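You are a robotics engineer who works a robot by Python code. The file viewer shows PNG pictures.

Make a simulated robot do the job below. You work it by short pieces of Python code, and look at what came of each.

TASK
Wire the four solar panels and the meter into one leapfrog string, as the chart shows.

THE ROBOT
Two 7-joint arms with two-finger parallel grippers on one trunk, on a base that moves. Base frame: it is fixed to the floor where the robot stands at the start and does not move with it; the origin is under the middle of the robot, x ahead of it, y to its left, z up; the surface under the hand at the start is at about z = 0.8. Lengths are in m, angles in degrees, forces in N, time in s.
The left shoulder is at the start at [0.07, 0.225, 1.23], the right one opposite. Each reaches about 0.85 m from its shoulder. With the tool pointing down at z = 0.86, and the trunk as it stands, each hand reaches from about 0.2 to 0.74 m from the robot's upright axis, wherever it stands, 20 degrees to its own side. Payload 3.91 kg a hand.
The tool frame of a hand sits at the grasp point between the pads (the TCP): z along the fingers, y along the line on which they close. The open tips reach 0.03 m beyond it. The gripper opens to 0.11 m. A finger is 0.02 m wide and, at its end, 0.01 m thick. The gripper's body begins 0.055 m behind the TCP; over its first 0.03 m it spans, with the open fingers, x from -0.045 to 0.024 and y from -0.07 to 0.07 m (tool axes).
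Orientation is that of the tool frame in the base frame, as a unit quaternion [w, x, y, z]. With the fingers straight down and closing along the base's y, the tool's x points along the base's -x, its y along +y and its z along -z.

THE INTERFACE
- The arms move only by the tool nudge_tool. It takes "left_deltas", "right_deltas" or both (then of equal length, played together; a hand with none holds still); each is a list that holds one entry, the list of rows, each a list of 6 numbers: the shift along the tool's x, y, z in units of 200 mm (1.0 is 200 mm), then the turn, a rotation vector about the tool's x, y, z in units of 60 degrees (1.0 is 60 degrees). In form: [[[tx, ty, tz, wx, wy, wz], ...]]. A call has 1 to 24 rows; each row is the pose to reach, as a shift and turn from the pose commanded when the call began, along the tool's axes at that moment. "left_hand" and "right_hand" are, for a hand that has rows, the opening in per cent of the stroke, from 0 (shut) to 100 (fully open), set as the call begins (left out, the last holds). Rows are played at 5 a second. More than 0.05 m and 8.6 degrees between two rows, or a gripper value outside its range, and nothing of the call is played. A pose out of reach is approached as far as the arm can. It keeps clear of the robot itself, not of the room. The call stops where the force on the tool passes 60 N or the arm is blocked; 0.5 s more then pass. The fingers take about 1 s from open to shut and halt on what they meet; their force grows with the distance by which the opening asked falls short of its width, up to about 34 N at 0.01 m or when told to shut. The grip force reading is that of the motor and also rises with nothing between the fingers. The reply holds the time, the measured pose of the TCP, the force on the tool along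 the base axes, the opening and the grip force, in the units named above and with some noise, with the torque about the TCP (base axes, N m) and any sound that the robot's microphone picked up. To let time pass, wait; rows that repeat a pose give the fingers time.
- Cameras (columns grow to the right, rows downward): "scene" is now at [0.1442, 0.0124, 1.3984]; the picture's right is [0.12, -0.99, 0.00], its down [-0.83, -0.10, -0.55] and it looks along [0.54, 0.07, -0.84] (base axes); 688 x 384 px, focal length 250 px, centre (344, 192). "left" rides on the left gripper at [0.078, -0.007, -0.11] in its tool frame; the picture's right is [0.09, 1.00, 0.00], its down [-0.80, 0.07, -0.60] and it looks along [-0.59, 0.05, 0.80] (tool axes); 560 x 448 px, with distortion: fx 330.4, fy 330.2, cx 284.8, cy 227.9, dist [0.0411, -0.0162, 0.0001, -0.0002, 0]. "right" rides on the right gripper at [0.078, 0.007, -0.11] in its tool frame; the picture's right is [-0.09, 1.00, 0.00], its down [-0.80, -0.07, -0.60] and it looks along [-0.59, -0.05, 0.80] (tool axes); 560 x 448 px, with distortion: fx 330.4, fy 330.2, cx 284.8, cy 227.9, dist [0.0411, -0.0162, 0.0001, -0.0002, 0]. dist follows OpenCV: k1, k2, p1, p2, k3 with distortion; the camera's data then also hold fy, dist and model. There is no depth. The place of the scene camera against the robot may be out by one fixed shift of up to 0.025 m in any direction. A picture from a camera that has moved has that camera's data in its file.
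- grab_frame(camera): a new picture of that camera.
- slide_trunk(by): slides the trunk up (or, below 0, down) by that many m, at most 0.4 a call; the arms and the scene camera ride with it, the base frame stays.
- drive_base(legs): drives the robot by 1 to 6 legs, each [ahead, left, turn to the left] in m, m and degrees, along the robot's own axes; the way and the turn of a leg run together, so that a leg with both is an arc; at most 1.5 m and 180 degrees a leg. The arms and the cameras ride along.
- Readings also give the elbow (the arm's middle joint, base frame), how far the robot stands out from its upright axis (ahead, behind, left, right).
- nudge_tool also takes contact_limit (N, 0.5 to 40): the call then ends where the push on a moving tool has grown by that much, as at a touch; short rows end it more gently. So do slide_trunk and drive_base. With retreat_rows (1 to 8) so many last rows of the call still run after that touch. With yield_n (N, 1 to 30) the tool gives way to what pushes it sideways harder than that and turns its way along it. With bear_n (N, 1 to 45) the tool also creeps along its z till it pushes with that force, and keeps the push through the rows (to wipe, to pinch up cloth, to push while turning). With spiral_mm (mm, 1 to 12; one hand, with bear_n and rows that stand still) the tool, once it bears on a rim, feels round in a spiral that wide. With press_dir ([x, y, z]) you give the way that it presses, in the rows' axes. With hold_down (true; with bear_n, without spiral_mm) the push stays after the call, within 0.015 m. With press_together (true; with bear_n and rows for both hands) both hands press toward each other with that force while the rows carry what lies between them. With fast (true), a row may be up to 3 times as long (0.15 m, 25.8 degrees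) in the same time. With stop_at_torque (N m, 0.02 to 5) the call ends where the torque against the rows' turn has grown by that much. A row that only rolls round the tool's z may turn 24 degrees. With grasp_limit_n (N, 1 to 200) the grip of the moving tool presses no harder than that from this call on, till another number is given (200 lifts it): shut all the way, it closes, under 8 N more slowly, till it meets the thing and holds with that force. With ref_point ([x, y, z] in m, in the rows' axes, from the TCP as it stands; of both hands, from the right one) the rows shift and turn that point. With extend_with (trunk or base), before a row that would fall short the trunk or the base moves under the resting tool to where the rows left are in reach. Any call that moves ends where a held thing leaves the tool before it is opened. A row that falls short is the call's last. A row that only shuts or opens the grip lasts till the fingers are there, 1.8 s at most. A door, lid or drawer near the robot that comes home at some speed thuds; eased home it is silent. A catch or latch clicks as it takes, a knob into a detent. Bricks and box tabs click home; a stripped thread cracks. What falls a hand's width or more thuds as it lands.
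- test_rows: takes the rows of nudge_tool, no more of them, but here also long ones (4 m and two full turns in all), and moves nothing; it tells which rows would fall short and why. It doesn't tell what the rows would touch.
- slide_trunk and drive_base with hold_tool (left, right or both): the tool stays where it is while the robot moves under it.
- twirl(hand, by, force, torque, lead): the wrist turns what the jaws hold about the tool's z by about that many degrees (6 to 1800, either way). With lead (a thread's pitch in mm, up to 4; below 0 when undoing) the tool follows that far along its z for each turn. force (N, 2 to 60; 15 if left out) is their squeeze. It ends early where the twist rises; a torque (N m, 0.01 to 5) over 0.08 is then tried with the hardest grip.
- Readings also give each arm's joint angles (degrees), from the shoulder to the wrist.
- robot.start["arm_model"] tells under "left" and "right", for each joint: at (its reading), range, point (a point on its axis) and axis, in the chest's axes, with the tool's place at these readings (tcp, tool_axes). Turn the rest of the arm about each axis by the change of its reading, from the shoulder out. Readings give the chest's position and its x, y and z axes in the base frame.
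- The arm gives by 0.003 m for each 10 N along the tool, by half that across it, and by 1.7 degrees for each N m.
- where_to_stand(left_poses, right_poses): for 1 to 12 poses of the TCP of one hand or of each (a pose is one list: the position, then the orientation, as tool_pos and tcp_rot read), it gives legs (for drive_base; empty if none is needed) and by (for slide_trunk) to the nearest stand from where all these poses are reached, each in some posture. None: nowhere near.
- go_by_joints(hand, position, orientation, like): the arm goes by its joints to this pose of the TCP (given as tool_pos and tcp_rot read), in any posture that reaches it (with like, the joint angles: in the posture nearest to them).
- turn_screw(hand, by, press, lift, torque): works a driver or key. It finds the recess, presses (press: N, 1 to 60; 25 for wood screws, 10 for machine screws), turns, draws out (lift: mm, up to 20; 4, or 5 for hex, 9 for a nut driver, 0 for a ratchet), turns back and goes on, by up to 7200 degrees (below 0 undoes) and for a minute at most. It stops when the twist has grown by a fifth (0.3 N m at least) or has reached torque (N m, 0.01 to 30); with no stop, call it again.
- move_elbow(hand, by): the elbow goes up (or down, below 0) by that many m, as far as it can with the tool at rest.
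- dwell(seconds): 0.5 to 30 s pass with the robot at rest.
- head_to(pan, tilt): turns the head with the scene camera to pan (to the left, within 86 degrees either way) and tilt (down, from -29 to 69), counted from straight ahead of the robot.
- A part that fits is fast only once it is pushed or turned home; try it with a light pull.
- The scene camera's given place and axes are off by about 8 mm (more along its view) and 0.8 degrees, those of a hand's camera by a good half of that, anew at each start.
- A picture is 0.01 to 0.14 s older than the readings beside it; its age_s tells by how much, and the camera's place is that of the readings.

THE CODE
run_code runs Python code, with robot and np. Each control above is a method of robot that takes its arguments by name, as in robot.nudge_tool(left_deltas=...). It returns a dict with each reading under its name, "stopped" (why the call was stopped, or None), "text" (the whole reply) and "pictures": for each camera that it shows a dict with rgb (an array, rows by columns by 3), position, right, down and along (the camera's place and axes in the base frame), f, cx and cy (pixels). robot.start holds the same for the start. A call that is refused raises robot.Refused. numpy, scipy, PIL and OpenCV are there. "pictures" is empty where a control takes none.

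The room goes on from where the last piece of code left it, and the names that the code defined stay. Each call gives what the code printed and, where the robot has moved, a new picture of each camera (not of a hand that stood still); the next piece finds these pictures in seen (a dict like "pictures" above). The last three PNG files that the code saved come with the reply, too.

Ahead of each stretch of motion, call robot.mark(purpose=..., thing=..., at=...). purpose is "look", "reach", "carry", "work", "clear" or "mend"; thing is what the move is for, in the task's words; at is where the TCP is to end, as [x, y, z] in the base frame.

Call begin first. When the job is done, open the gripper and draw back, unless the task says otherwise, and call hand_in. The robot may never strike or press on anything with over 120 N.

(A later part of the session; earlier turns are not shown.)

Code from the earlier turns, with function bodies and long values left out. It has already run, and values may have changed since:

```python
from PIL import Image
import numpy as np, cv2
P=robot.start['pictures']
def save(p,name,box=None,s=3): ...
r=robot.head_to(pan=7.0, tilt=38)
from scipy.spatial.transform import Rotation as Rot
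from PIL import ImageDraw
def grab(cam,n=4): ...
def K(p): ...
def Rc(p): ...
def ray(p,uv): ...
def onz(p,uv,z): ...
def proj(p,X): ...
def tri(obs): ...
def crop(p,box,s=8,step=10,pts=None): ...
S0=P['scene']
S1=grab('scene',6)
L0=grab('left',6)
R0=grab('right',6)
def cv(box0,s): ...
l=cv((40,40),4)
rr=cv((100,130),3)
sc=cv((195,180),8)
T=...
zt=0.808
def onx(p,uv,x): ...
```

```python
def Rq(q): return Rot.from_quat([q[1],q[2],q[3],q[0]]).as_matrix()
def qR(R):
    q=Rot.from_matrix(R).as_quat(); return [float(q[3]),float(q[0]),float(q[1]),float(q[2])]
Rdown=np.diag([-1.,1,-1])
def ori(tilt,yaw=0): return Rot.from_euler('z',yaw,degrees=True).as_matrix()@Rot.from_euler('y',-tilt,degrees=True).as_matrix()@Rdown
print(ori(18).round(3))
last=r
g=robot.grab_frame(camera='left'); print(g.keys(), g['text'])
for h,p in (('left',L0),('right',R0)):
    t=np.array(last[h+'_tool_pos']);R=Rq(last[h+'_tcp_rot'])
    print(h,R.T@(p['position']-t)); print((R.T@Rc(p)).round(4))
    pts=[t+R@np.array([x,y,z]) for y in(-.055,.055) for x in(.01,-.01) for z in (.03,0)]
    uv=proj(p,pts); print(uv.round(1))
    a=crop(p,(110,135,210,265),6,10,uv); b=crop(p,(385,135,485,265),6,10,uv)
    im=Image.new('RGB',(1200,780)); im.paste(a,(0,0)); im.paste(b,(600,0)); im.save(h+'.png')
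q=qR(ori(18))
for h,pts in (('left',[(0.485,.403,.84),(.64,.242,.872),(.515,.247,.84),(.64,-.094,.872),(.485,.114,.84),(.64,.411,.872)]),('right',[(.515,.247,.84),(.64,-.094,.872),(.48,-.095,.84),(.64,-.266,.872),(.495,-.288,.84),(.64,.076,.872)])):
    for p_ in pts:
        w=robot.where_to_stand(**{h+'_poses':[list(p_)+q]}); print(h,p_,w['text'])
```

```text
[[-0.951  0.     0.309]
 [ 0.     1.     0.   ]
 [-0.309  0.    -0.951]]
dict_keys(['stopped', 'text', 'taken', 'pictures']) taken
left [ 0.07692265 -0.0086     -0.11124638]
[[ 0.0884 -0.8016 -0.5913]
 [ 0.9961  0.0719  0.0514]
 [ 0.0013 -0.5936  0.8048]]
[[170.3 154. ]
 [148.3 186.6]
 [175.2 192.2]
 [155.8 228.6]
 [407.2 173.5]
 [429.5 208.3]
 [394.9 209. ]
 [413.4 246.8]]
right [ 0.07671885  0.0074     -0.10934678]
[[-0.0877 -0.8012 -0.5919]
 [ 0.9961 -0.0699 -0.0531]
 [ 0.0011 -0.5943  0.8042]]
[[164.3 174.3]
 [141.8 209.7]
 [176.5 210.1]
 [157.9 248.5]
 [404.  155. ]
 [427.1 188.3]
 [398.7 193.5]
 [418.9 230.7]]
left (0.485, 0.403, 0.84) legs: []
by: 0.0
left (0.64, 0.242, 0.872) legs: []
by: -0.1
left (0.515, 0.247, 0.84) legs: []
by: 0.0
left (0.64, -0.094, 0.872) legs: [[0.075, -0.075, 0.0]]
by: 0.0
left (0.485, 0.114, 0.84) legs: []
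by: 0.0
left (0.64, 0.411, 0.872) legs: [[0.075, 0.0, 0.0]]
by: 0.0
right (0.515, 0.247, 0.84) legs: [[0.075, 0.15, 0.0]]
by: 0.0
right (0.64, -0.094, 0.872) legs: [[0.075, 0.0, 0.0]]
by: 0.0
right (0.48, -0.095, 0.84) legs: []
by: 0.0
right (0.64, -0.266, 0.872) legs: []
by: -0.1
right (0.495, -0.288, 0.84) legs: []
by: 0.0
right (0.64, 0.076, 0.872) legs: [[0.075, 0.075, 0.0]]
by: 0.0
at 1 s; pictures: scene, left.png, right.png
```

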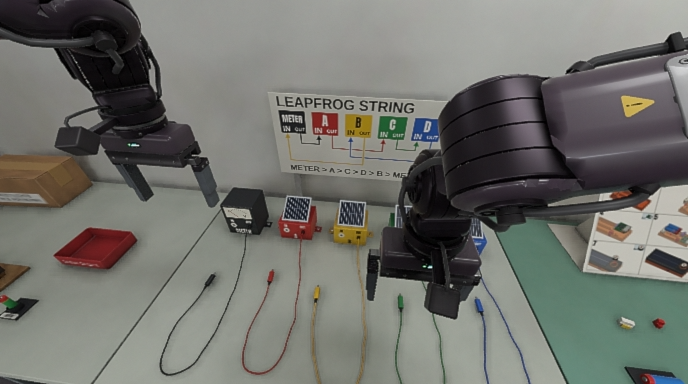

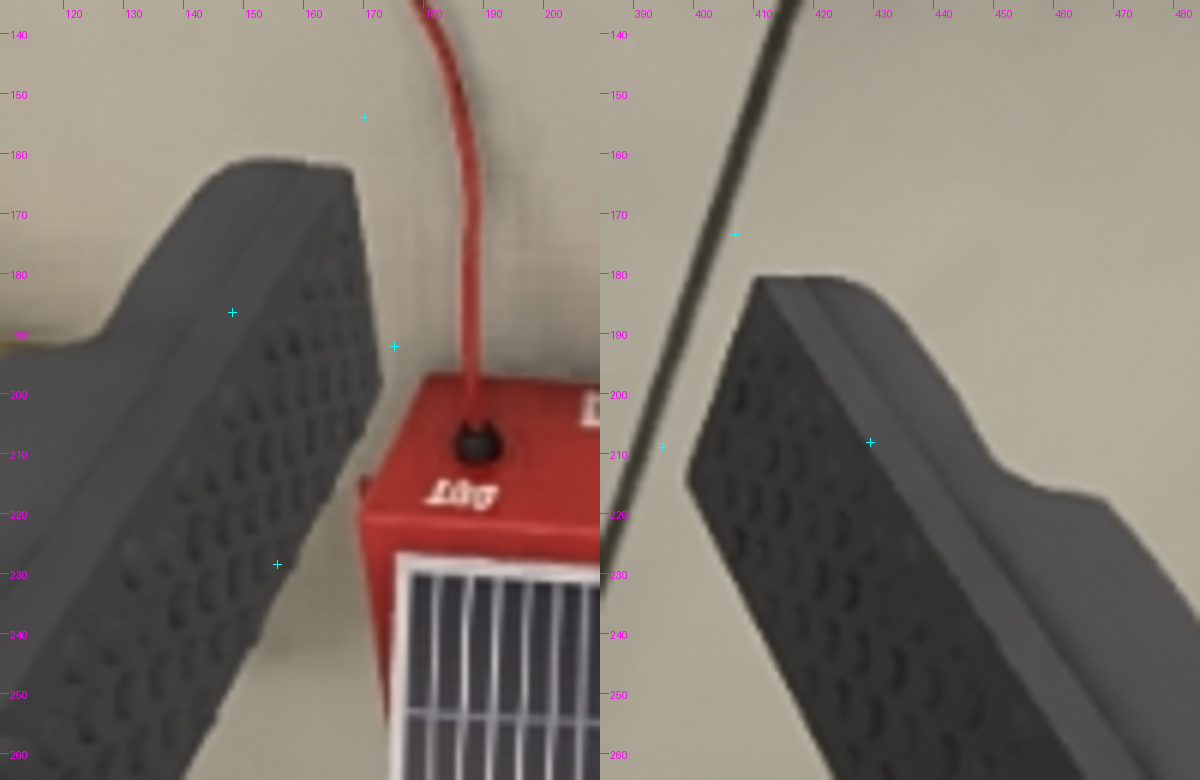

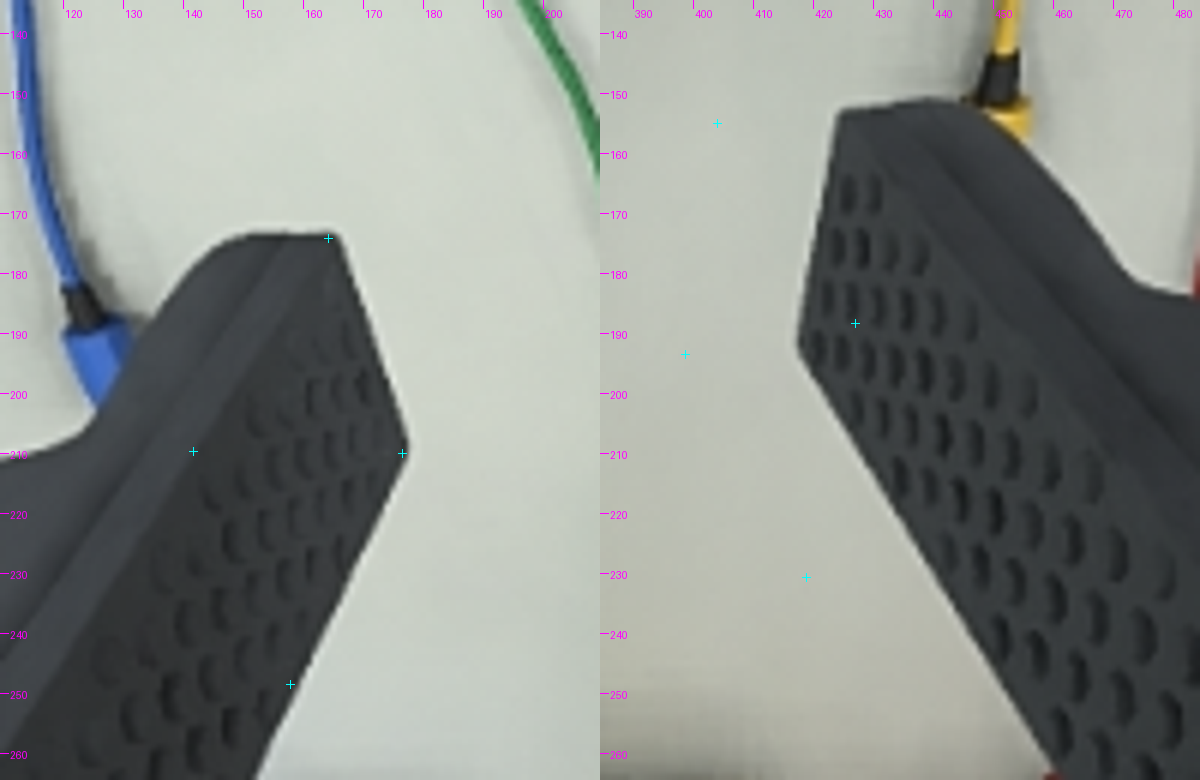

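```python
q=qR(ori(18))
Lp=[(0.485,.403,.84),(.64,.242,.872),(.515,.247,.84),(.64,-.094,.872),(.485,.114,.84),(.64,.411,.872)]
Rp=[(.48,-.095,.84),(.64,-.266,.872),(.495,-.288,.84),(.64,.076,.872)]
print(robot.where_to_stand(left_poses=[list(p)+q for p in Lp],right_poses=[list(p)+q for p in Rp])['text'])
def rel(t0,R0,t,R):
    return list(R0.T@(np.array(t)-t0)/0.2)+list(Rot.from_matrix(R0.T@R).as_rotvec(degrees=True)/60)
def test(h,poses,st=None):
    st=st or last
    t0=np.array(st[h+'_tool_pos']);R0=Rq(st[h+'_tcp_rot'])
    return robot.test_rows(**{h+'_deltas':[[ [float(x) for x in rel(t0,R0,t,R)] for t,R in poses]]})
for dx,dz in ((0,.1),(0,.2),(.06,.1),(.1,0),(.1,.1)):
    for h,pts in (('left',Lp),('right',Rp)):
        print(dx,dz,h,test(h,[(np.array(p)+[-dx,0,dz],ori(18)) for p in pts])['text'])
for uv in ((130,266),(300,291),(550,320)): print(onz(S0,uv,0.83).round(3))
for uv in ((335,318),(255,295),(425,318),(70,280),(600,340)): print(onz(S0,uv,0.02).round(3),onz(S0,uv,0.25).round(3))
save(S0,'a.png',(0,230,688,384),2.2)
```

```text
legs: [[0.075, 0.0, 0.0]]
by: -0.1
0 0.1 left left hand would fall short: row 2, 4, 5 (row 2: joint 1, 2 at its end (1 is at the shoulder); short by 0.01 m and 0.0 degrees; another posture of the arm reaches the last pose; with extend_with the robot looks for a place from which the rows are in reach)
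0 0.1 right right hand would fall short: row 1, 2, 3, 4 (row 1: joint 3, 7 at its end (1 is at the shoulder); short by 0.012 m and 1.0 degrees; another posture of the arm reaches the last pose; with extend_with the robot looks for a place from which the rows are in reach)
0 0.2 left left hand would fall short: row 4, 5 (row 4: joint 1, 2 at its end (1 is at the shoulder); short by 0.247 m and 0.0 degrees; another posture of the arm reaches the last pose; with extend_with the robot looks for a place from which the rows are in reach)
0 0.2 right right hand would fall short: row 2, 3, 4 (row 2: joint 3, 7 at its end (1 is at the shoulder); short by 0.234 m and 0.0 degrees; another posture of the arm reaches the last pose; with extend_with the robot looks for a place from which the rows are in reach)
0.06 0.1 left left hand would fall short: row 4, 5 (row 4: joint 1, 2 at its end (1 is at the shoulder); short by 0.245 m and 0.0 degrees; another posture of the arm reaches the last pose; with extend_with the robot looks for a place from which the rows are in reach)
0.06 0.1 right right hand would fall short: row 2, 3, 4 (row 2: joint 3, 7 at its end (1 is at the shoulder); short by 0.211 m and 0.0 degrees; another posture of the arm reaches the last pose; with extend_with the robot looks for a place from which the rows are in reach)
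0.1 0 left left hand would fall short: row 5, 6 (row 5: the arm would meet the other arm; short by 0.154 m and 0.0 degrees; another posture of the arm reaches the last pose; with extend_with the robot looks for a place from which the rows are in reach)
0.1 0 right right hand would fall short: row 2, 3, 4 (row 2: joint 3, 7 at its end (1 is at the shoulder); short by 0.214 m and 0.0 degrees; another posture of the arm reaches the last pose; with extend_with the robot looks for a place from which the rows are in reach)
0.1 0.1 left left hand would fall short: row 5, 6 (row 5: the arm would meet the other arm; short by 0.217 m and 0.0 degrees; another posture of the arm reaches the last pose; with extend_with the robot looks for a place from which the rows are in reach)
0.1 0.1 right right hand would fall short: row 2, 3, 4 (row 2: joint 3, 7 at its end (1 is at the shoulder); short by 0.19 m and 0.0 degrees; another posture of the arm reaches the last pose; with extend_with the robot looks for a place from which the rows are in reach)
[0.254 0.517 0.83 ]
[0.249 0.121 0.83 ]
[ 0.257 -0.397  0.83 ]
[0.294 0.075 0.02 ] [0.269 0.065 0.25 ]
[0.349 0.503 0.02 ] [0.315 0.421 0.25 ]
[ 0.349 -0.368  0.02 ] [ 0.315 -0.304  0.25 ]
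[0.3   1.511 0.02 ] [0.274 1.261 0.25 ]
[ 0.357 -1.189  0.02 ] [ 0.321 -0.989  0.25 ]
at 1 s; pictures: scene, a.png
```

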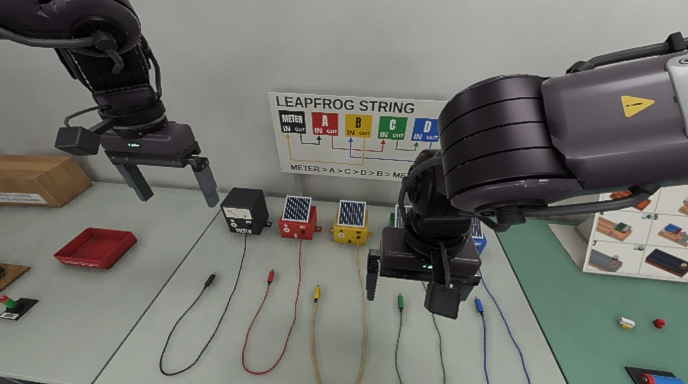

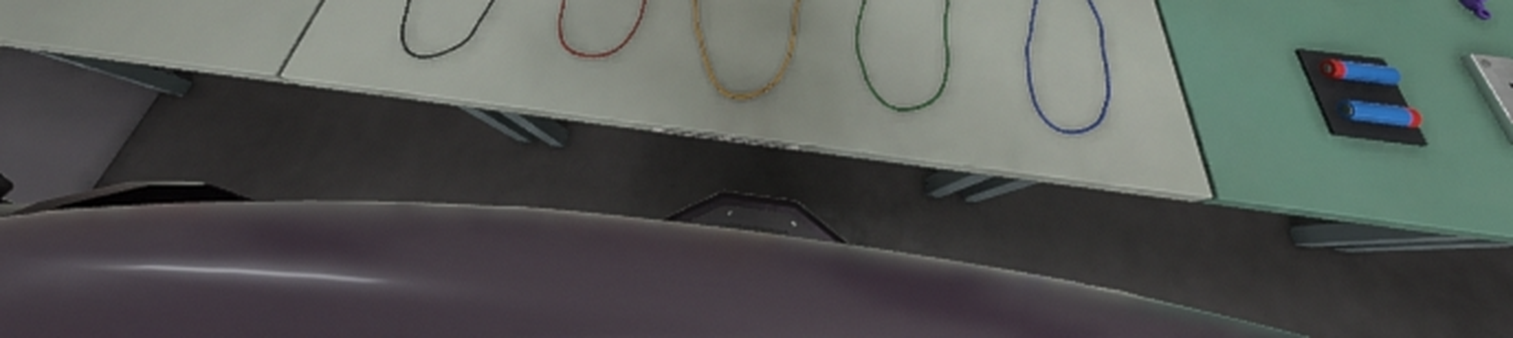

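```python
AM=robot.start['arm_model']
from scipy.optimize import least_squares
def rod(a,th):
    Kx=np.array([[0,-a[2],a[1]],[a[2],0,-a[0]],[-a[1],a[0],0]]); return np.eye(3)+np.sin(th)*Kx+(1-np.cos(th))*Kx@Kx
MD={h:dict(at=np.array(AM[h]['at']),P=np.array(AM[h]['point']),A=np.array(AM[h]['axis'])/np.linalg.norm(AM[h]['axis'],axis=1)[:,None],tcp=np.array(AM[h]['tcp']),T=Rot.from_matrix(np.array(AM[h]['tool_axes']).T).as_matrix(),rg=np.array(AM[h]['range'])) for h in AM}
def fk(h,q,full=False):
    m=MD[h];R=np.eye(3);t=np.zeros(3);ps=[];ax=[]
    for i in range(7):
        ps.append(R@m['P'][i]+t);ax.append(R@m['A'][i])
        Ri=rod(m['A'][i],np.radians(q[i]-m['at'][i])); t=t+R@(m['P'][i]-Ri@m['P'][i]);R=R@Ri
    p=R@m['tcp']+t
    return (p,R@m['T'],np.array(ps),np.array(ax)) if full else (p,R@m['T'])
def ik(h,p,R,q0,it=60,ns=0.0):
    q=np.array(q0,float);rg=MD[h]['rg'];mid=rg.mean(1);hw=(rg[:,1]-rg[:,0])/2
    for k in range(it):
        pp,RR,ps,ax=fk(h,q,True)
        e=np.r_[p-pp,0.3*Rot.from_matrix(R@RR.T).as_rotvec()]
        J=np.vstack([np.cross(ax,pp-ps).T,0.3*ax.T])
        Ji=J.T@np.linalg.inv(J@J.T+1e-4*np.eye(6))
        dq=Ji@e
        if ns and k<it-8: dq+= (np.eye(7)-Ji@J)@(-ns*((q-mid)/hw)**5)
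        dq=np.degrees(dq); dq*=min(1,15/max(1e-9,abs(dq).max()))
        q=np.clip(q+dq,rg[:,0],rg[:,1])
        if not ns and np.linalg.norm(e)<1e-4: break
    return q,np.linalg.norm(e)
def margin(h,q): rg=MD[h]['rg']; return np.minimum(q-rg[:,0],rg[:,1]-q).min()
chest=np.array(last['chest position'])
rng=np.random.default_rng(0)
def sols(h,p,R,n=30):
    out=[];rg=MD[h]['rg']
    for _ in range(n):
        q,e=ik(h,p,R,rng.uniform(rg[:,0],rg[:,1]),60,0.3)
        if e<1e-3 and all(abs(q-o).max()>25 for o in out): out.append(q)
    return sorted(out,key=lambda q:-margin(h,q))
np.set_printoptions(suppress=True,linewidth=160)
for dx,dz in ((0.075,.1),):
    for h,pts in (('left',Lp),('right',Rp)):
        for p_ in pts:
            print(h,p_)
            for q_ in sols(h,np.array(p_)+[-dx,0,dz]-chest,ori(18),20): print('   ',q_.round(0),round(margin(h,q_)),(fk(h,q_,True)[2][3]+chest+[dx,0,-dz]).round(2))
```

```text
left (0.485, 0.403, 0.84)
    [ -1. 105. -17. 121. -51.  -5. 120.] 23 [0.17 0.52 1.2 ]
    [ 61.  94. -70. 120. -65. -11. 115.] 19 [0.15 0.53 1.14]
    [130.  -3. 136. 122.  41.  -2. 161.] 11 [0.39 0.22 1.31]
    [-29.  82.  26. 119. -74. -15. 112.] 10 [0.14 0.52 1.09]
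    [   6.   -7.   35.  124.    4. -110.  -39.] 5 [0.19 0.2  0.83]
left (0.64, 0.242, 0.872)
    [ 96.  50. -99.  96. -72.  -9. 135.] 12 [0.35 0.44 1.15]
    [  22.    0.    3.  103.   -0. -108.   -2.] 7 [0.28 0.23 0.86]
    [-59. 140.  43. 100. -51.   5. 147.] 7 [0.36 0.41 1.24]
    [  24.   10.  -11.  102.   35. -109.  -23.] 6 [0.29 0.27 0.87]
left (0.515, 0.247, 0.84)
    [-50. 129.  33. 126. -50. -10. 154.] 16 [0.31 0.45 1.24]
    [ 89.  66. -97. 123. -74. -19. 145.] 10 [0.29 0.49 1.13]
    [  -2.   12.   -6.  127.   29. -108.  -18.] 7 [0.16 0.28 0.84]
left (0.64, -0.094, 0.872)
    [  42.  -15.  -45.   73.   34. -102.   13.] 8 [0.35 0.13 0.93]
    [  39.  -15.  -39.   76.    9. -102.   33.] 8 [0.34 0.13 0.92]
    [ 92.  -8. -94.  59. -80. -13. 156.] 4 [0.44 0.17 1.14]
    [ 120.  -20. -138.   72.  -41.   25. -172.] 0 [0.39 0.11 1.26]
left (0.485, 0.114, 0.84)
    [  -1.   10.  -25.  130.    2. -109.   25.] 6 [0.16 0.27 0.83]
    [  16.   28.  -48.  128.   49. -112.    6.] 3 [0.23 0.35 0.87]
left (0.64, 0.411, 0.872)
    [-49. 127.  25.  91. -44.  13. 126.] 17 [0.3  0.46 1.24]
    [ 89.  66. -91.  85. -72.  -6. 108.] 12 [0.28 0.49 1.13]
    [  28.    7.   21.   94.   11. -106.  -33.] 9 [0.3  0.27 0.88]
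    [  31.    2.   31.   94.  -16. -107.  -15.] 8 [0.31 0.25 0.88]
right (0.48, -0.095, 0.84)
    [  -3.    3.  -22.  129.  -15. -110.   36.] 5 [ 0.15 -0.23  0.83]
    [   8.   20.  -40.  129.   26. -110.   19.] 5 [ 0.2  -0.32  0.85]
right (0.64, -0.266, 0.872)
    [ 95.  53. -98.  95. -72.  -9. 132.] 12 [ 0.34 -0.45  1.15]
    [-57. 138.  41.  99. -50.   5. 144.] 9 [ 0.35 -0.42  1.24]
    [  22.    2.    4.  103.    6. -108.   -9.] 7 [ 0.28 -0.24  0.86]
right (0.495, -0.288, 0.84)
    [-41. 119.  23. 129. -50. -10. 145.] 15 [ 0.26 -0.48  1.23]
    [ 77.  76. -84. 126. -75. -20. 137.] 9 [ 0.24 -0.51  1.11]
    [  -3.   -9.   16.  131.   -7. -108.  -11.] 7 [ 0.15 -0.18  0.83]
    [  -6.    6.    5.  130.   23. -108.  -24.] 7 [ 0.14 -0.26  0.83]
right (0.64, 0.076, 0.872)
    [  41.  -13.  -45.   77.   34. -104.   12.] 10 [ 0.35 -0.15  0.92]
    [  37.  -14.  -35.   79.   -2. -103.   39.] 9 [ 0.33 -0.14  0.91]
    [ 93.  -4. -96.  64. -79. -11. 157.] 5 [ 0.44 -0.18  1.14]
at 1 s; pictures: none, as the robot has not moved
```

```python
import time
def best(h,p,R,seeds):
    b=None
    for s in seeds:
        q,e=ik(h,p,R,s,35,0.3)
        if e<1.5e-3:
            m=margin(h,q)
            if b is None or m>b[0]: b=(m,q)
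    return b
F1=[[-45,125,30,110,-50,0,145]]; F2=[[95,50,-98,100,-70,-10,135],[120,10,-120,100,-50,10,165]]; F3=[[125,0,-135,100,-40,20,-160]]
t0=time.time()
ys=[-.2,-.1,0,.1,.2,.3,.4,.5]
for tilt in (18,):
  for tz in (0.1,0,-.1,-.2):
    for x,z in ((.40,.84),(.49,.84),(.56,.872),(.64,.872)):
        s=''
        for F in (F1,F2,F3):
            for y in ys:
                b=best('left',np.array([x,y,z-tz])-chest,ori(tilt),F); s+=' %2d'%b[0] if b else '  .'
            s+=' |'
        print(tilt,tz,x,s)
print(time.time()-t0)
```

```text
18 0.1 0.4   .  .  .  .  .  .  .  . |  6 24 31 26 36 36 42 55 |  .  0  0  .  .  .  .  . |
18 0.1 0.49   .  .  .  .  .  .  .  . |  . 19 28 26 33 40 44 46 |  .  .  .  .  .  .  .  . |
18 0.1 0.56   .  .  .  .  .  .  .  . |  . 13 23 23 27 32 36 38 |  .  .  .  .  .  .  .  . |
18 0.1 0.64   .  .  .  .  .  .  .  . |  .  . 18 27 29 31 34 14 |  .  .  .  .  .  .  .  . |
18 0 0.4   .  .  .  .  .  7 27 22 |  0  .  .  7 17 23 29 41 |  .  7  6  .  .  .  .  . |
18 0 0.49   .  .  .  .  .  0  6  8 |  0  3  6 11 18 26 31 34 |  .  0  .  .  .  .  .  . |
18 0 0.56   .  .  .  .  .  .  2  2 |  .  7  8 12 16 21 24 26 |  .  .  .  .  .  .  .  . |
18 0 0.64   .  .  .  .  .  .  .  . |  .  5 14 15 18 21 24 25 |  .  .  .  .  .  .  .  . |
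18 -0.1 0.4   .  .  .  .  5 12  8  6 |  .  .  .  .  8 12 18 23 |  .  9 11  .  .  .  .  . |
18 -0.1 0.49   .  .  .  .  6 16 26 32 |  .  0  0  8 11 13 16 18 |  .  3  0  .  .  .  .  . |
18 -0.1 0.56   .  .  .  .  2 12 17 18 |  .  4  7  9 11 12 13 14 |  .  0  .  .  .  .  .  . |
18 -0.1 0.64   .  .  .  .  .  1  4  2 |  .  .  7 10 12 14 15 15 |  .  .  .  .  .  .  .  . |
18 -0.2 0.4   .  .  .  .  2  8  .  . |  .  .  .  .  5  .  .  7 |  . 12 11  .  .  .  .  . |
18 -0.2 0.49   .  .  .  .  9 21 26 28 |  .  .  .  3  7  5  2  2 |  .  6  0  .  .  .  .  . |
18 -0.2 0.56   .  .  .  .  3 13 19 21 |  .  4  7  8  8  6  4  4 |  .  1  .  .  .  .  .  . |
18 -0.2 0.64   .  .  .  .  .  2  7  7 |  .  .  6  8  9  8  8  7 |  .  .  .  .  .  .  .  . |
12.959075689315796
at 1 s; pictures: none, as the robot has not moved
```

```python
for tilt in (18,24):
 for dx in (0,.03,.06):
  for tz in (0.03,0.06,0.09):
    s=''
    for h,pts in (('left',Lp),('right',Rp)):
        for p_ in pts:
            b=best(h,np.array(p_)-[dx,0,tz]-chest,ori(tilt),F2[:1]+[[80,20,-80,70,-60,-20,150]]); s+=' %2d'%b[0] if b else '  .'
        s+=' |'
    b=best('left',np.array(Lp[3])-[dx,0,tz]-chest,ori(tilt),F2[:1]+[[80,20,-80,70,-60,-20,150]])
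    print(tilt,dx,tz,s,b[1].round() if b else '')
```

```text
18 0 0.03  34 21 24  5 13 25 | 11 22 27  9 | [ 57. -17. -41.  29. -35. -65.  75.]
18 0 0.06  38 24 28  3 17 28 | 16 25 31  7 | [ 54. -19. -39.  26. -23. -63.  63.]
18 0 0.09  42 28 33  . 24 31 | 23 28 36  5 | 
18 0.03 0.03  37 20 24  9 12 26 | 10 21 28 12 | [ 59. -13. -53.  35. -56. -59. 102.]
18 0.03 0.06  41 24 29  9 16 29 | 14 24 33 12 | [ 56. -14. -53.  33. -47. -59.  93.]
18 0.03 0.09  45 27 34  7 24 32 | 22 28 38 11 | [ 52. -15. -50.  30. -35. -59.  80.]
18 0.06 0.03  37 20 25 13 10 26 |  9 21 30 16 | [ 60. -10. -62.  44. -67. -54. 119.]
18 0.06 0.06  41 23 30 12 15 30 | 12 24 35 16 | [ 54. -10. -57.  43. -56. -60. 106.]
18 0.06 0.09  45 27 35 12 23 33 | 22 28 40 15 | [ 52. -11. -59.  40. -48. -57. 100.]
24 0 0.03  44 27 32  9 18 32 | 15 27 36 13 | [ 59. -13. -56.  34. -44. -57.  93.]
24 0 0.06  48 31 37  8 27 35 | 26 31 41 12 | [ 56. -14. -54.  31. -34. -57.  83.]
24 0 0.09  52 35 42  5 36 39 | 36 35 46 10 | [ 52. -17. -50.  26. -21. -56.  69.]
24 0.03 0.03  40 26 33 14 16 33 | 13 27 34 17 | [ 56.  -9. -59.  45. -52. -60. 104.]
24 0.03 0.06  43 30 38 13 27 36 | 25 31 38 16 | [ 55. -10. -61.  42. -45. -57.  99.]
24 0.03 0.09  48 35 44 11 37 40 | 37 35 43 15 | [ 53. -11. -62.  37. -38. -55.  94.]
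24 0.06 0.03  34 26 32 16 14 34 | 10 27 29 19 | [ 54.  -6. -60.  54. -59. -62. 113.]
24 0.06 0.06  38 30 36 16 27 37 | 26 31 33 20 | [ 51.  -6. -61.  52. -49. -63. 104.]
24 0.06 0.09  43 35 40 16 39 41 | 39 36 37 19 | [ 50.  -7. -64.  48. -42. -59. 101.]
at 1 s; pictures: none, as the robot has not moved
```

```python
VIEWS={'left':[],'right':[]}
def state(n=1): return last
def keep(h,name,p,st): 
    p=dict(p); p['name']=name; p['t']=np.array(st[h+'_tool_pos']); p['q']=np.array(st[h+'_tcp_rot']); p['gap']=st[h+'_finger_gap']; VIEWS[h].append(p); return p
L0=keep('left','L0',L0,last); R0=keep('right','R0',R0,last)
robot.mark(purpose="reach", thing="the meter's black plug", at=[0.49,0.322,1.223])
r=robot.drive_base(legs=[[0.04,0,0]]); print(r['stopped'],r['robot x, y, heading'])
r=robot.slide_trunk(by=0.06); last=r; print(r['text'])
L1=keep('left','L1',grab('left',6),last); R1=keep('right','R1',grab('right',6),last); S2=grab('scene',4)
chest=np.array(last['chest position'])
```

```text
None [0.0395, -0.0029, -0.2]
t: 4.1
left_tool_pos: [0.492, 0.3226, 1.2216]
left_tcp_rot: [-0.001, 0.0, 1.0, 0.0]
left_contact_force: [0.5, -0.3, -0.1]
left_torque: [0.0, 0.01, 0.02]
left_finger_gap: 0.1099
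left_gripper_force: 0.1
left_joint angles: [-20.2, 137.9, 30.1, 103.7, -78.1, 42.9, 129.9]
left_elbow: [0.2037, 0.4198, 1.4987]
right_tool_pos: [0.4107, -0.0698, 1.1393]
right_tcp_rot: [-0.001, 0.0, 1.0, 0.0]
right_contact_force: [0.4, 0.0, 0.1]
right_torque: [0.02, 0.0, -0.01]
right_finger_gap: 0.1101
right_gripper_force: 0.0
right_joint angles: [142.6, 23.5, -121.0, 124.2, -57.1, 35.3, -172.1]
right_elbow: [0.2891, -0.3276, 1.5059]
trunk travel left (down, up): [-0.785, 0.155]
robot x, y, heading: [0.0392, -0.0029, -0.2]
stands out: [0.505, 0.265, 0.501, 0.4]
chest position: [0.0459, 0.0013, 1.2878]
chest axes: [[1.0, 0.0001, -0.0039], [-0.0001, 1.0, -0.0012], [0.0039, 0.0012, 1.0]]
head pan, tilt: [7.1, 38.1]
at 4 s; pictures: scene, right, left
```

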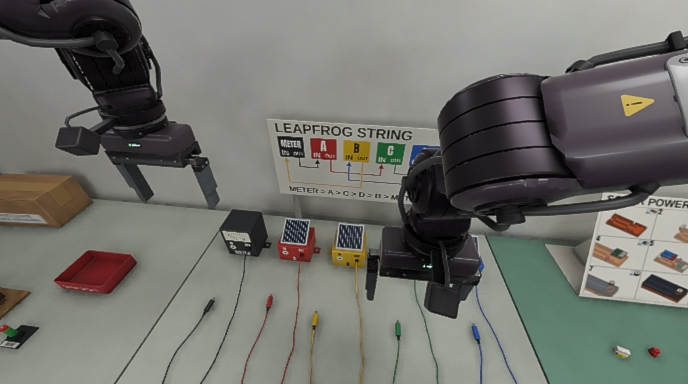

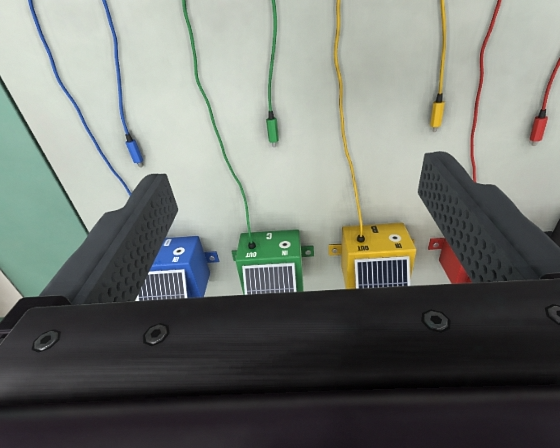

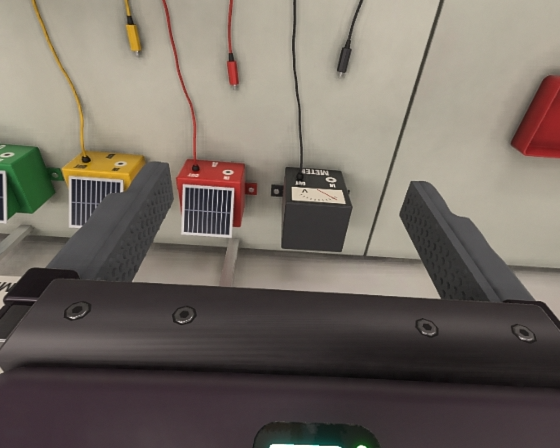

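```python
TILT=22
CR=np.array(last['chest axes']).T
def toC(p,R): return CR.T@(np.array(p)-chest),CR.T@R
def fkW(h,q):
    p,R,ps,ax=fk(h,q,True); return CR@p+chest,CR@R,ps@CR.T+chest
preL=np.array([0.450,0.403,0.922])
qL,e=ik('left',*toC(preL,ori(TILT,-2)),[70,60,-70,100,-50,-30,120],80,0.3); print(qL.round(),e,margin('left',qL))
def sweep(h,qa,qb):
    for s in np.linspace(0,1,9):
        p,R,ps=fkW(h,np.array(qa)*(1-s)+np.array(qb)*s); print(round(s,2),p.round(3),R[:,2].round(2),R[:,0].round(2),'elbow',ps[3].round(2))
sweep('left',last['left_joint angles'],qL)
preR=np.array([0.44,-0.30,1.02])
qR_,e=ik('right',*toC(preR,ori(TILT)),[90,50,-90,100,-50,-30,140],80,0.3); print(qR_.round(),e,margin('right',qR_))
sweep('right',last['right_joint angles'],qR_)
for h,pts in (('left',Lp),('right',Rp)):
    for p_ in pts:
        q_,e=ik(h,*toC(p_,ori(TILT)),[70,30,-70,90,-50,-30,120],80,0.3); print(h,p_,q_.round(),round(e,4),round(margin(h,q_)),fkW(h,q_)[2][3].round(2))
```

```text
[ 38.  93. -65. 117. -43. -17. 105.] 2.8965645025860434e-16 27.148136488733186
0.0 [0.489 0.321 1.223] [ 0. -0. -1.] [-1.  0. -0.] elbow [0.21 0.42 1.5 ]
0.12 [0.488 0.385 1.204] [ 0.09  0.03 -1.  ] [-1.   -0.05 -0.09] elbow [0.18 0.44 1.48]
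0.25 [0.48  0.437 1.176] [ 0.15  0.05 -0.99] [-0.98 -0.08 -0.16] elbow [0.15 0.46 1.47]
0.38 [0.469 0.473 1.138] [ 0.21  0.05 -0.98] [-0.97 -0.1  -0.21] elbow [0.13 0.48 1.44]
0.5 [0.459 0.491 1.094] [ 0.25  0.05 -0.97] [-0.96 -0.1  -0.25] elbow [0.11 0.5  1.41]
0.62 [0.452 0.491 1.046] [ 0.29  0.04 -0.96] [-0.95 -0.09 -0.29] elbow [0.1  0.51 1.38]
0.75 [0.449 0.474 0.999] [ 0.32  0.02 -0.95] [-0.94 -0.07 -0.32] elbow [0.1  0.52 1.35]
0.88 [0.449 0.443 0.957] [ 0.35  0.01 -0.94] [-0.94 -0.03 -0.35] elbow [0.11 0.52 1.32]
1.0 [0.45  0.403 0.922] [ 0.37 -0.01 -0.93] [-0.93  0.03 -0.37] elbow [0.12 0.53 1.29]
[ 74.  84. -78. 134. -73. -20. 136.] 4.090595583699703e-16 9.997568421365628
0.0 [ 0.407 -0.072  1.14 ] [ 0. -0. -1.] [-1.  0. -0.] elbow [ 0.29 -0.33  1.51]
0.12 [ 0.41  -0.063  1.128] [ 0.01  0.13 -0.99] [-0.76  0.65  0.07] elbow [ 0.31 -0.36  1.47]
0.25 [ 0.419 -0.063  1.118] [ 0.04  0.24 -0.97] [-0.12  0.97  0.23] elbow [ 0.32 -0.4   1.42]
0.38 [ 0.43  -0.074  1.107] [ 0.09  0.31 -0.95] [0.6  0.74 0.3 ] elbow [ 0.31 -0.43  1.38]
0.5 [ 0.443 -0.097  1.093] [ 0.15  0.35 -0.92] [0.98 0.07 0.19] elbow [ 0.3  -0.46  1.34]
0.62 [ 0.454 -0.132  1.076] [ 0.23  0.33 -0.91] [ 0.76 -0.64 -0.04] elbow [ 0.27 -0.48  1.31]
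0.75 [ 0.459 -0.179  1.056] [ 0.3   0.27 -0.92] [ 0.08 -0.96 -0.26] elbow [ 0.24 -0.5   1.29]
0.88 [ 0.455 -0.236  1.036] [ 0.35  0.16 -0.92] [-0.63 -0.69 -0.36] elbow [ 0.2  -0.51  1.28]
1.0 [ 0.44 -0.3   1.02] [ 0.37  0.   -0.93] [-0.93 -0.   -0.37] elbow [ 0.16 -0.52  1.28]
left (0.485, 0.403, 0.84) [ 28.  78. -60. 101. -38. -21.  98.] 0.0 43 [0.16 0.52 1.22]
left (0.64, 0.242, 0.872) [ 50.  41. -59.  77. -60. -37. 103.] 0.0 24 [0.3  0.41 1.14]
left (0.515, 0.247, 0.84) [ 28.  55. -53. 103. -53. -43. 107.] 0.0 31 [0.21 0.46 1.13]
left (0.64, -0.094, 0.872) [ 48. -10. -51.  48. -38. -67.  86.] 0.0 13 [0.34 0.16 1.1 ]
left (0.485, 0.114, 0.84) [  7.  25. -32. 105. -49. -73.  86.] 0.0 35 [0.16 0.34 1.02]
left (0.64, 0.411, 0.872) [ 53.  55. -65.  68. -54. -17.  89.] 0.0 30 [0.27 0.46 1.18]
right (0.48, -0.095, 0.84) [  7.  23. -34. 105. -44. -76.  83.] 0.0 39 [ 0.16 -0.33  1.01]
right (0.64, -0.266, 0.872) [ 50.  44. -60.  77. -59. -34. 102.] 0.0 25 [ 0.29 -0.42  1.15]
right (0.495, -0.288, 0.84) [ 27.  64. -55. 106. -48. -38. 106.] 0.0 36 [ 0.19 -0.49  1.16]
right (0.64, 0.076, 0.872) [ 47.  -7. -50.  52. -41. -67.  87.] 0.0 16 [ 0.34 -0.18  1.09]
at 4 s; pictures: none, as the robot has not moved
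```

```python
qL,e=ik('left',*toC(preL,ori(TILT,-2)),[15,78,-55,114,-35,-30,95],80,0.0); print(qL.round(),e,margin('left',qL))
robot.mark(purpose="reach", thing="the meter's black plug", at=preL.tolist())
r=robot.go_by_joints(hand='left',position=preL.tolist(),orientation=qR(ori(TILT,-2)),like=qL.tolist()); last=r; print(r['text'])
L2=keep('left','L2',grab('left',6),last)
save(L2,'a.png',None,2.5)
```

```text
[ 20.  94. -48. 117. -42. -16. 106.] 7.274556262916527e-06 27.055948772828216
t: 7.4
left_tool_pos: [0.4503, 0.403, 0.922]
left_tcp_rot: [0.191, 0.019, 0.981, -0.002]
left_contact_force: [0.6, -0.7, -0.3]
left_torque: [-0.03, 0.03, 0.02]
left_finger_gap: 0.1099
left_gripper_force: 0.0
left_joint angles: [14.0, 94.6, -42.2, 117.7, -41.4, -16.2, 106.6]
left_elbow: [0.1215, 0.5261, 1.3004]
right_tool_pos: [0.4087, -0.0702, 1.1392]
right_tcp_rot: [-0.001, 0.0, 1.0, 0.0]
right_contact_force: [0.3, -0.2, 0.0]
right_torque: [-0.04, 0.0, -0.01]
right_finger_gap: 0.1101
right_gripper_force: 0.0
right_joint angles: [142.8, 23.6, -121.0, 124.1, -57.2, 35.7, -172.3]
right_elbow: [0.2895, -0.3296, 1.5049]
trunk travel left (down, up): [-0.785, 0.155]
robot x, y, heading: [0.0392, -0.0029, -0.2]
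stands out: [0.433, 0.265, 0.593, 0.4]
chest position: [0.0442, 0.0022, 1.287]
chest axes: [[1.0, 0.0001, -0.003], [-0.0001, 1.0, -0.0016], [0.003, 0.0016, 1.0]]
head pan, tilt: [7.1, 38.1]
at 7 s; pictures: scene, left, a.png
```

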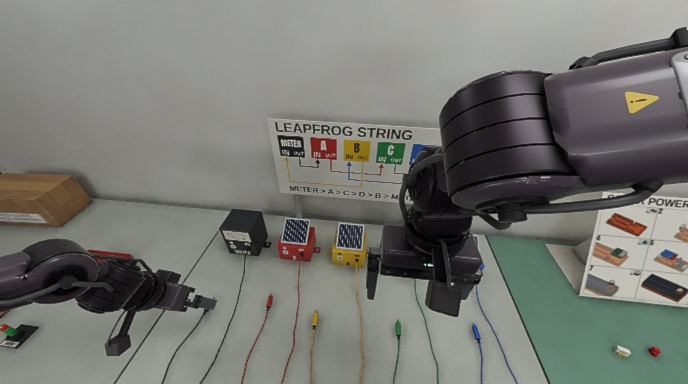

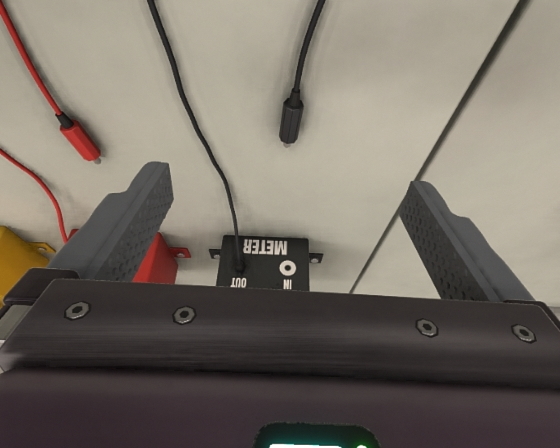

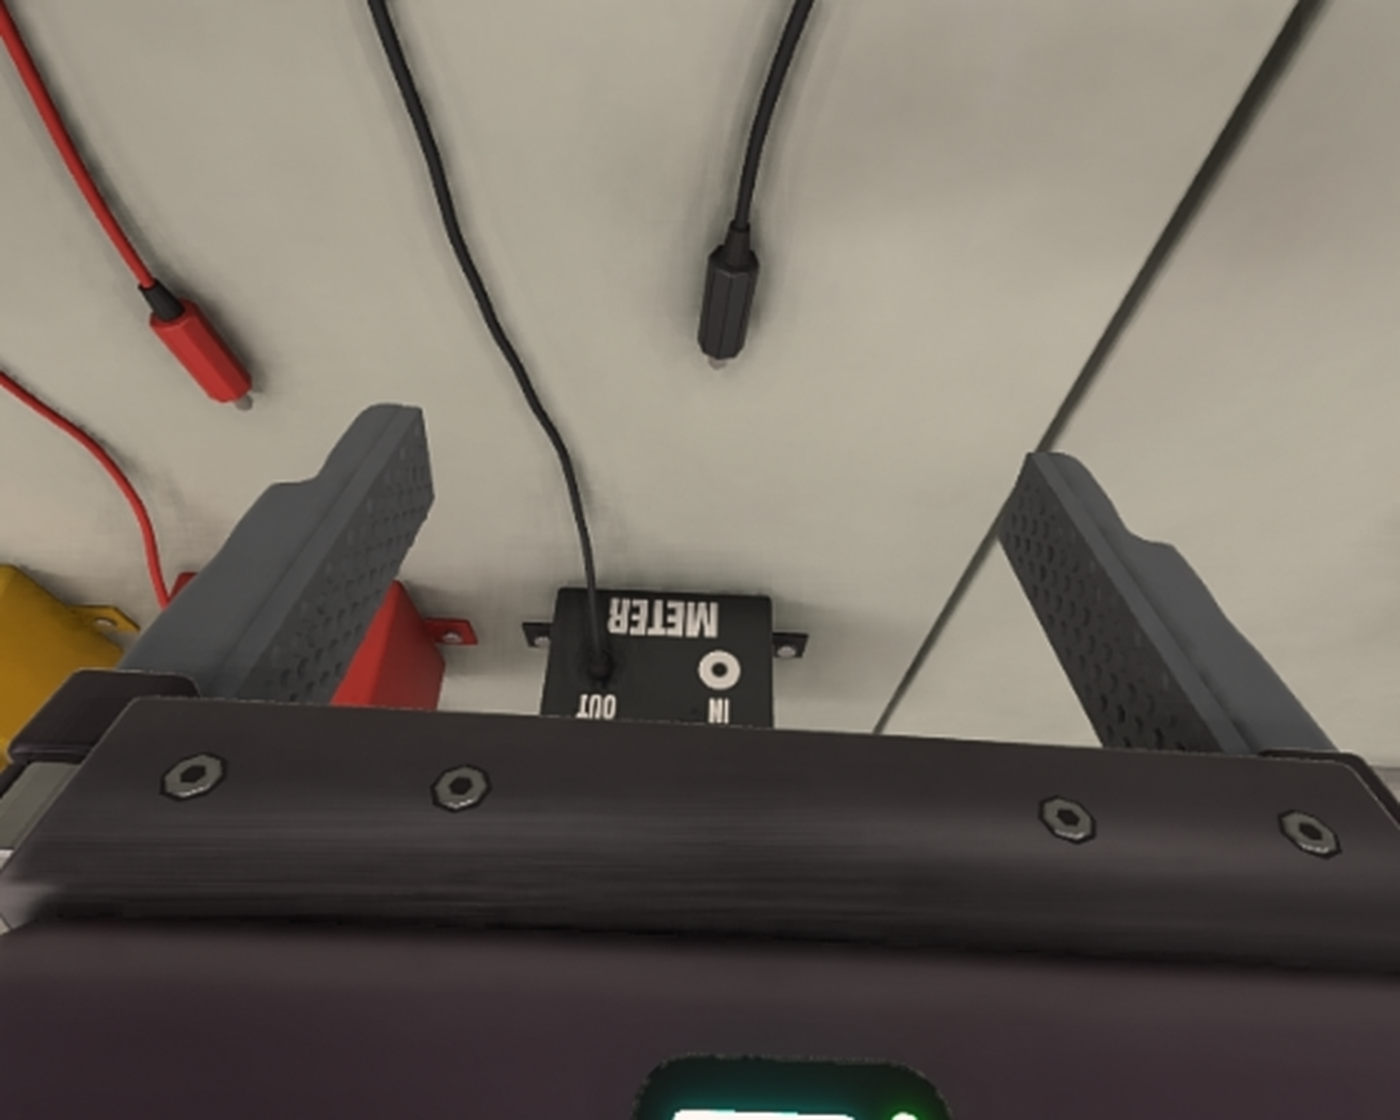

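```python
for h in VIEWS:
  for p in VIEWS[h]:
    R=Rq(p['q']); print(p['name'],(R.T@(p['position']-p['t'])).round(4), Rot.from_matrix(R.T@Rc(p)).as_rotvec(degrees=True).round(2))
def sheet(items,name,half=16,s=10,cols=4,gain=1.0):
    rows=(len(items)+cols-1)//cols; W=2*half*s
    im=Image.new('RGB',(cols*W,rows*W))
    for i,it in enumerate(items):
        p,uv,lab=it[:3]; u,v=int(round(uv[0])),int(round(uv[1]))
        pp=dict(p); pp['rgb']=(255*(p['rgb']/255.)**(1/gain)).astype(np.uint8)
        c=crop(pp,(u-half,v-half,u+half,v+half),s,5,it[3] if len(it)>3 else uv); ImageDraw.Draw(c).text((W//3,W-14),lab,fill=(255,255,0))
        im.paste(c,((i%cols)*W,(i//cols)*W))
    im.save(name)
W0={'Ms':tri([(L0,l(1163,719)),(L2,(287.3,267.3))])[0],'MscrR':tri([(L0,l(937,753)),(L2,(216,255.5))])[0],'AscrL':tri([(L0,l(832,747)),(L2,(180.3,254.5))])[0],
'kboot':tri([(L0,l(1236,168)),(L2,(295.5,90))])[0],'rboot':tri([(L0,l(742,221)),(L2,(59,113.7))])[0],'ktip':tri([(L0,l(1201,313)),(L2,(286.3,146))])[0],'rtip':tri([(L0,l(762,358)),(L2,(98,162))])[0]}
print(W0)
sheet([(p,proj(p,W0[k]),p['name']+k) for p in (L0,L1,L2) for k in ('Ms','MscrR','AscrL')],'a.png',14,12,3,1.3)
sheet([(p,proj(p,W0[k]),p['name']+k) for p in (L0,L1,L2) for k in ('kboot','rboot','ktip','rtip')],'b.png',14,12,4,1.3)
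```

```text
L0 [ 0.0769 -0.0086 -0.1112] [-29.35 -26.97  81.81]
L1 [ 0.0767 -0.0086 -0.1108] [-29.37 -27.05  81.85]
L2 [ 0.0771 -0.0073 -0.1103] [-29.45 -26.93  81.77]
R0 [ 0.0767  0.0074 -0.1093] [-27.54 -30.18  91.47]
R1 [ 0.0771  0.0062 -0.1096] [-27.53 -30.24  91.4 ]
{'Ms': array([0.66668685, 0.41196009, 0.84285497]), 'MscrR': array([0.7168779 , 0.32370261, 0.80803285]), 'AscrL': array([0.71792634, 0.27829321, 0.80815942]), 'kboot': array([0.46990097, 0.40582559, 0.81075543]), 'rboot': array([0.50117332, 0.24399359, 0.81007765]), 'ktip': array([0.51635294, 0.40264058, 0.81279704]), 'rtip': array([0.54681232, 0.25066782, 0.81172793])}
at 7 s; pictures: a.png, b.png
```

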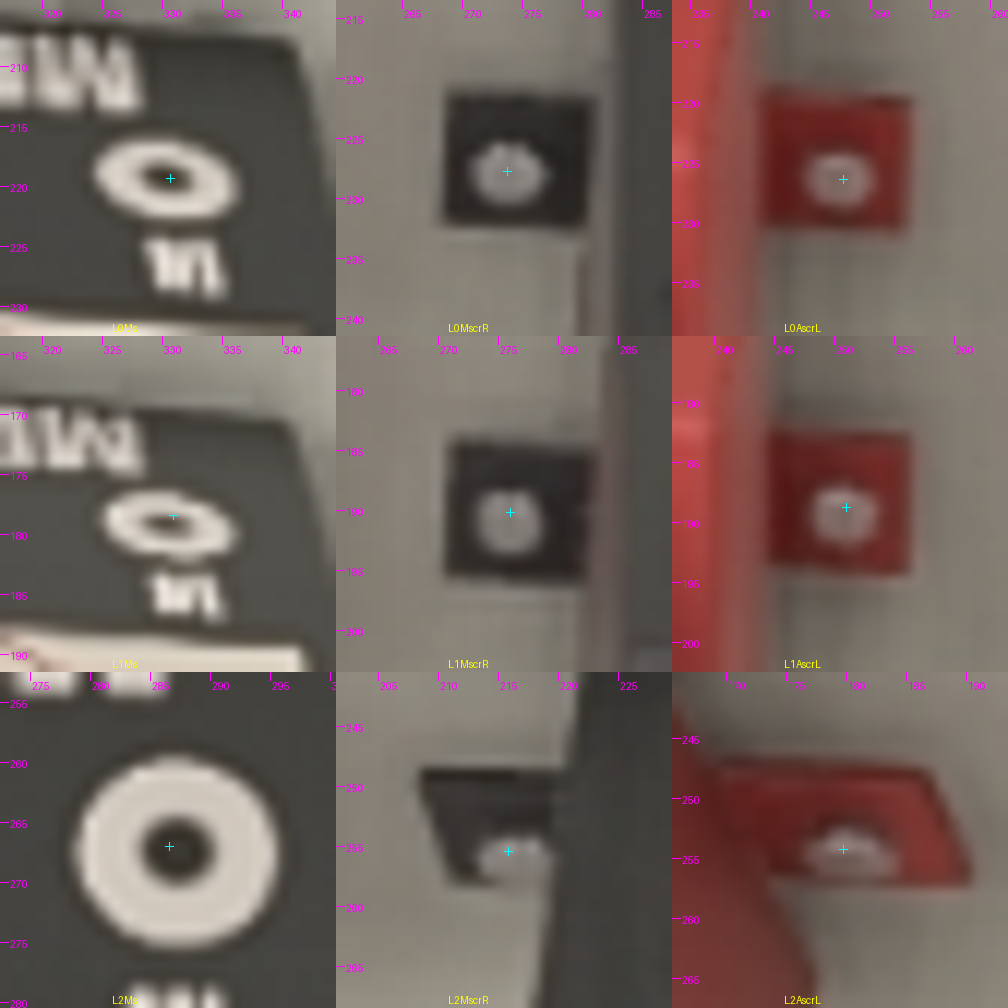

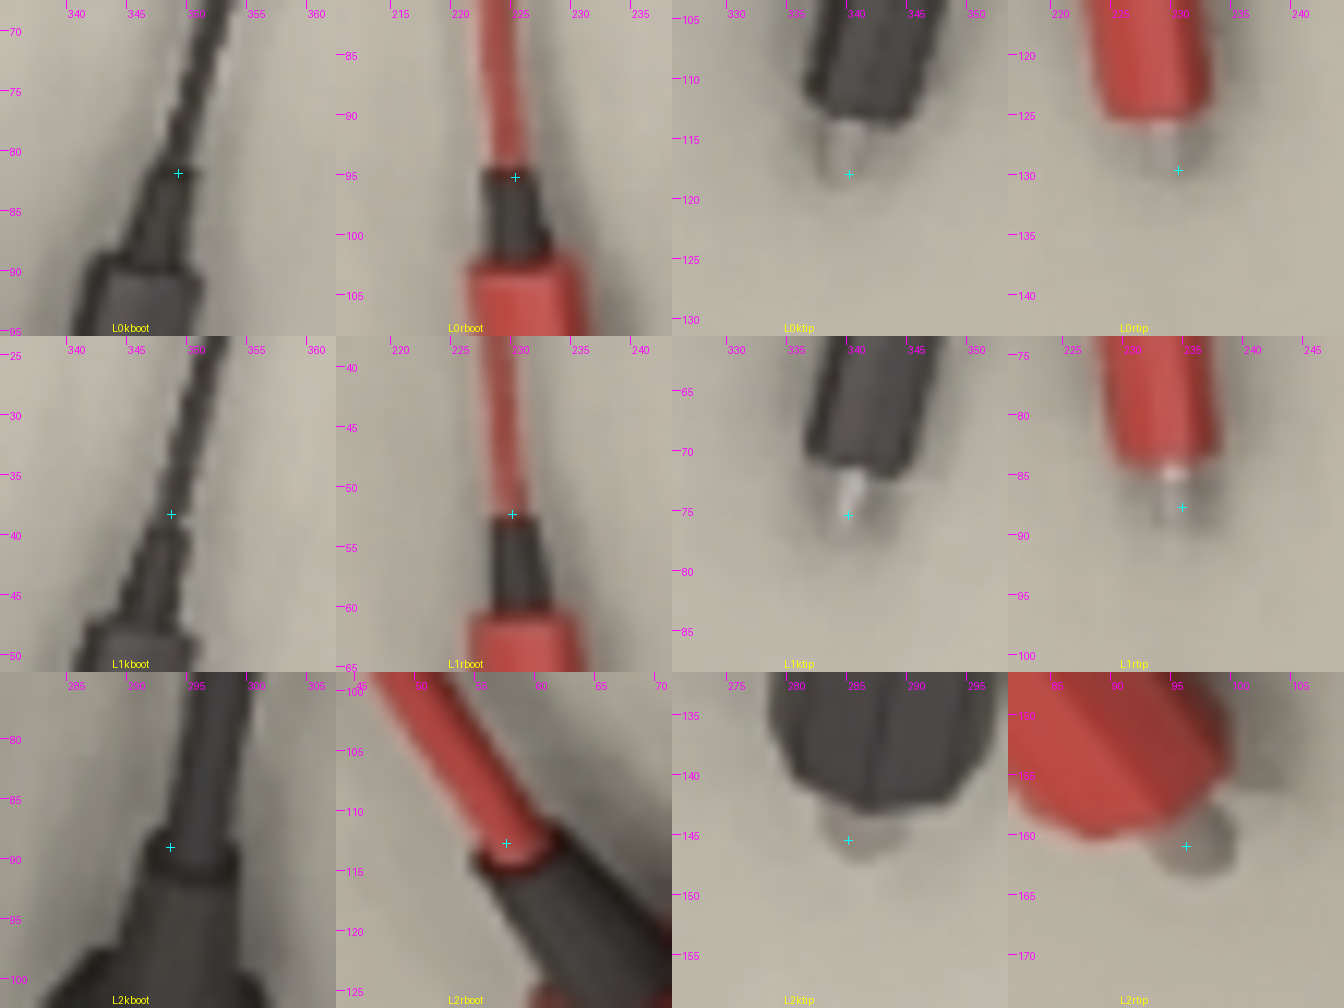

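```python
for i in range(3):
    g=robot.grab_frame(camera='left'); p=g['pictures']['left']; print(p['position'],p['along'],g['taken'])
print(last['left_tool_pos'],last['left_tcp_rot'],last['pictures'].keys())
print(seen['left']['position'])
for h in('left','right'):
    p=robot.start['pictures'][h]; R=Rq(robot.start[h+'_tcp_rot']); print(R.T@(p['position']-robot.start[h+'_tool_pos']))
print(fkW('left',last['left_joint angles'])[0])
```

```text
[0.3372 0.3998 0.9953] [ 0.8518  0.0224 -0.5234] 
[0.3372 0.3998 0.9953] [ 0.8518  0.0224 -0.5234] 
[0.3372 0.3998 0.9953] [ 0.8518  0.0224 -0.5234] 
[0.4503, 0.403, 0.922] [0.191, 0.019, 0.981, -0.002] dict_keys([])
[0.3372 0.3998 0.9953]
[ 0.07712245 -0.0087     -0.11114598]
[ 0.07681863  0.00751863 -0.10923176]
[0.44849781 0.40286023 0.9246721 ]
at 7 s; pictures: none, as the robot has not moved
```

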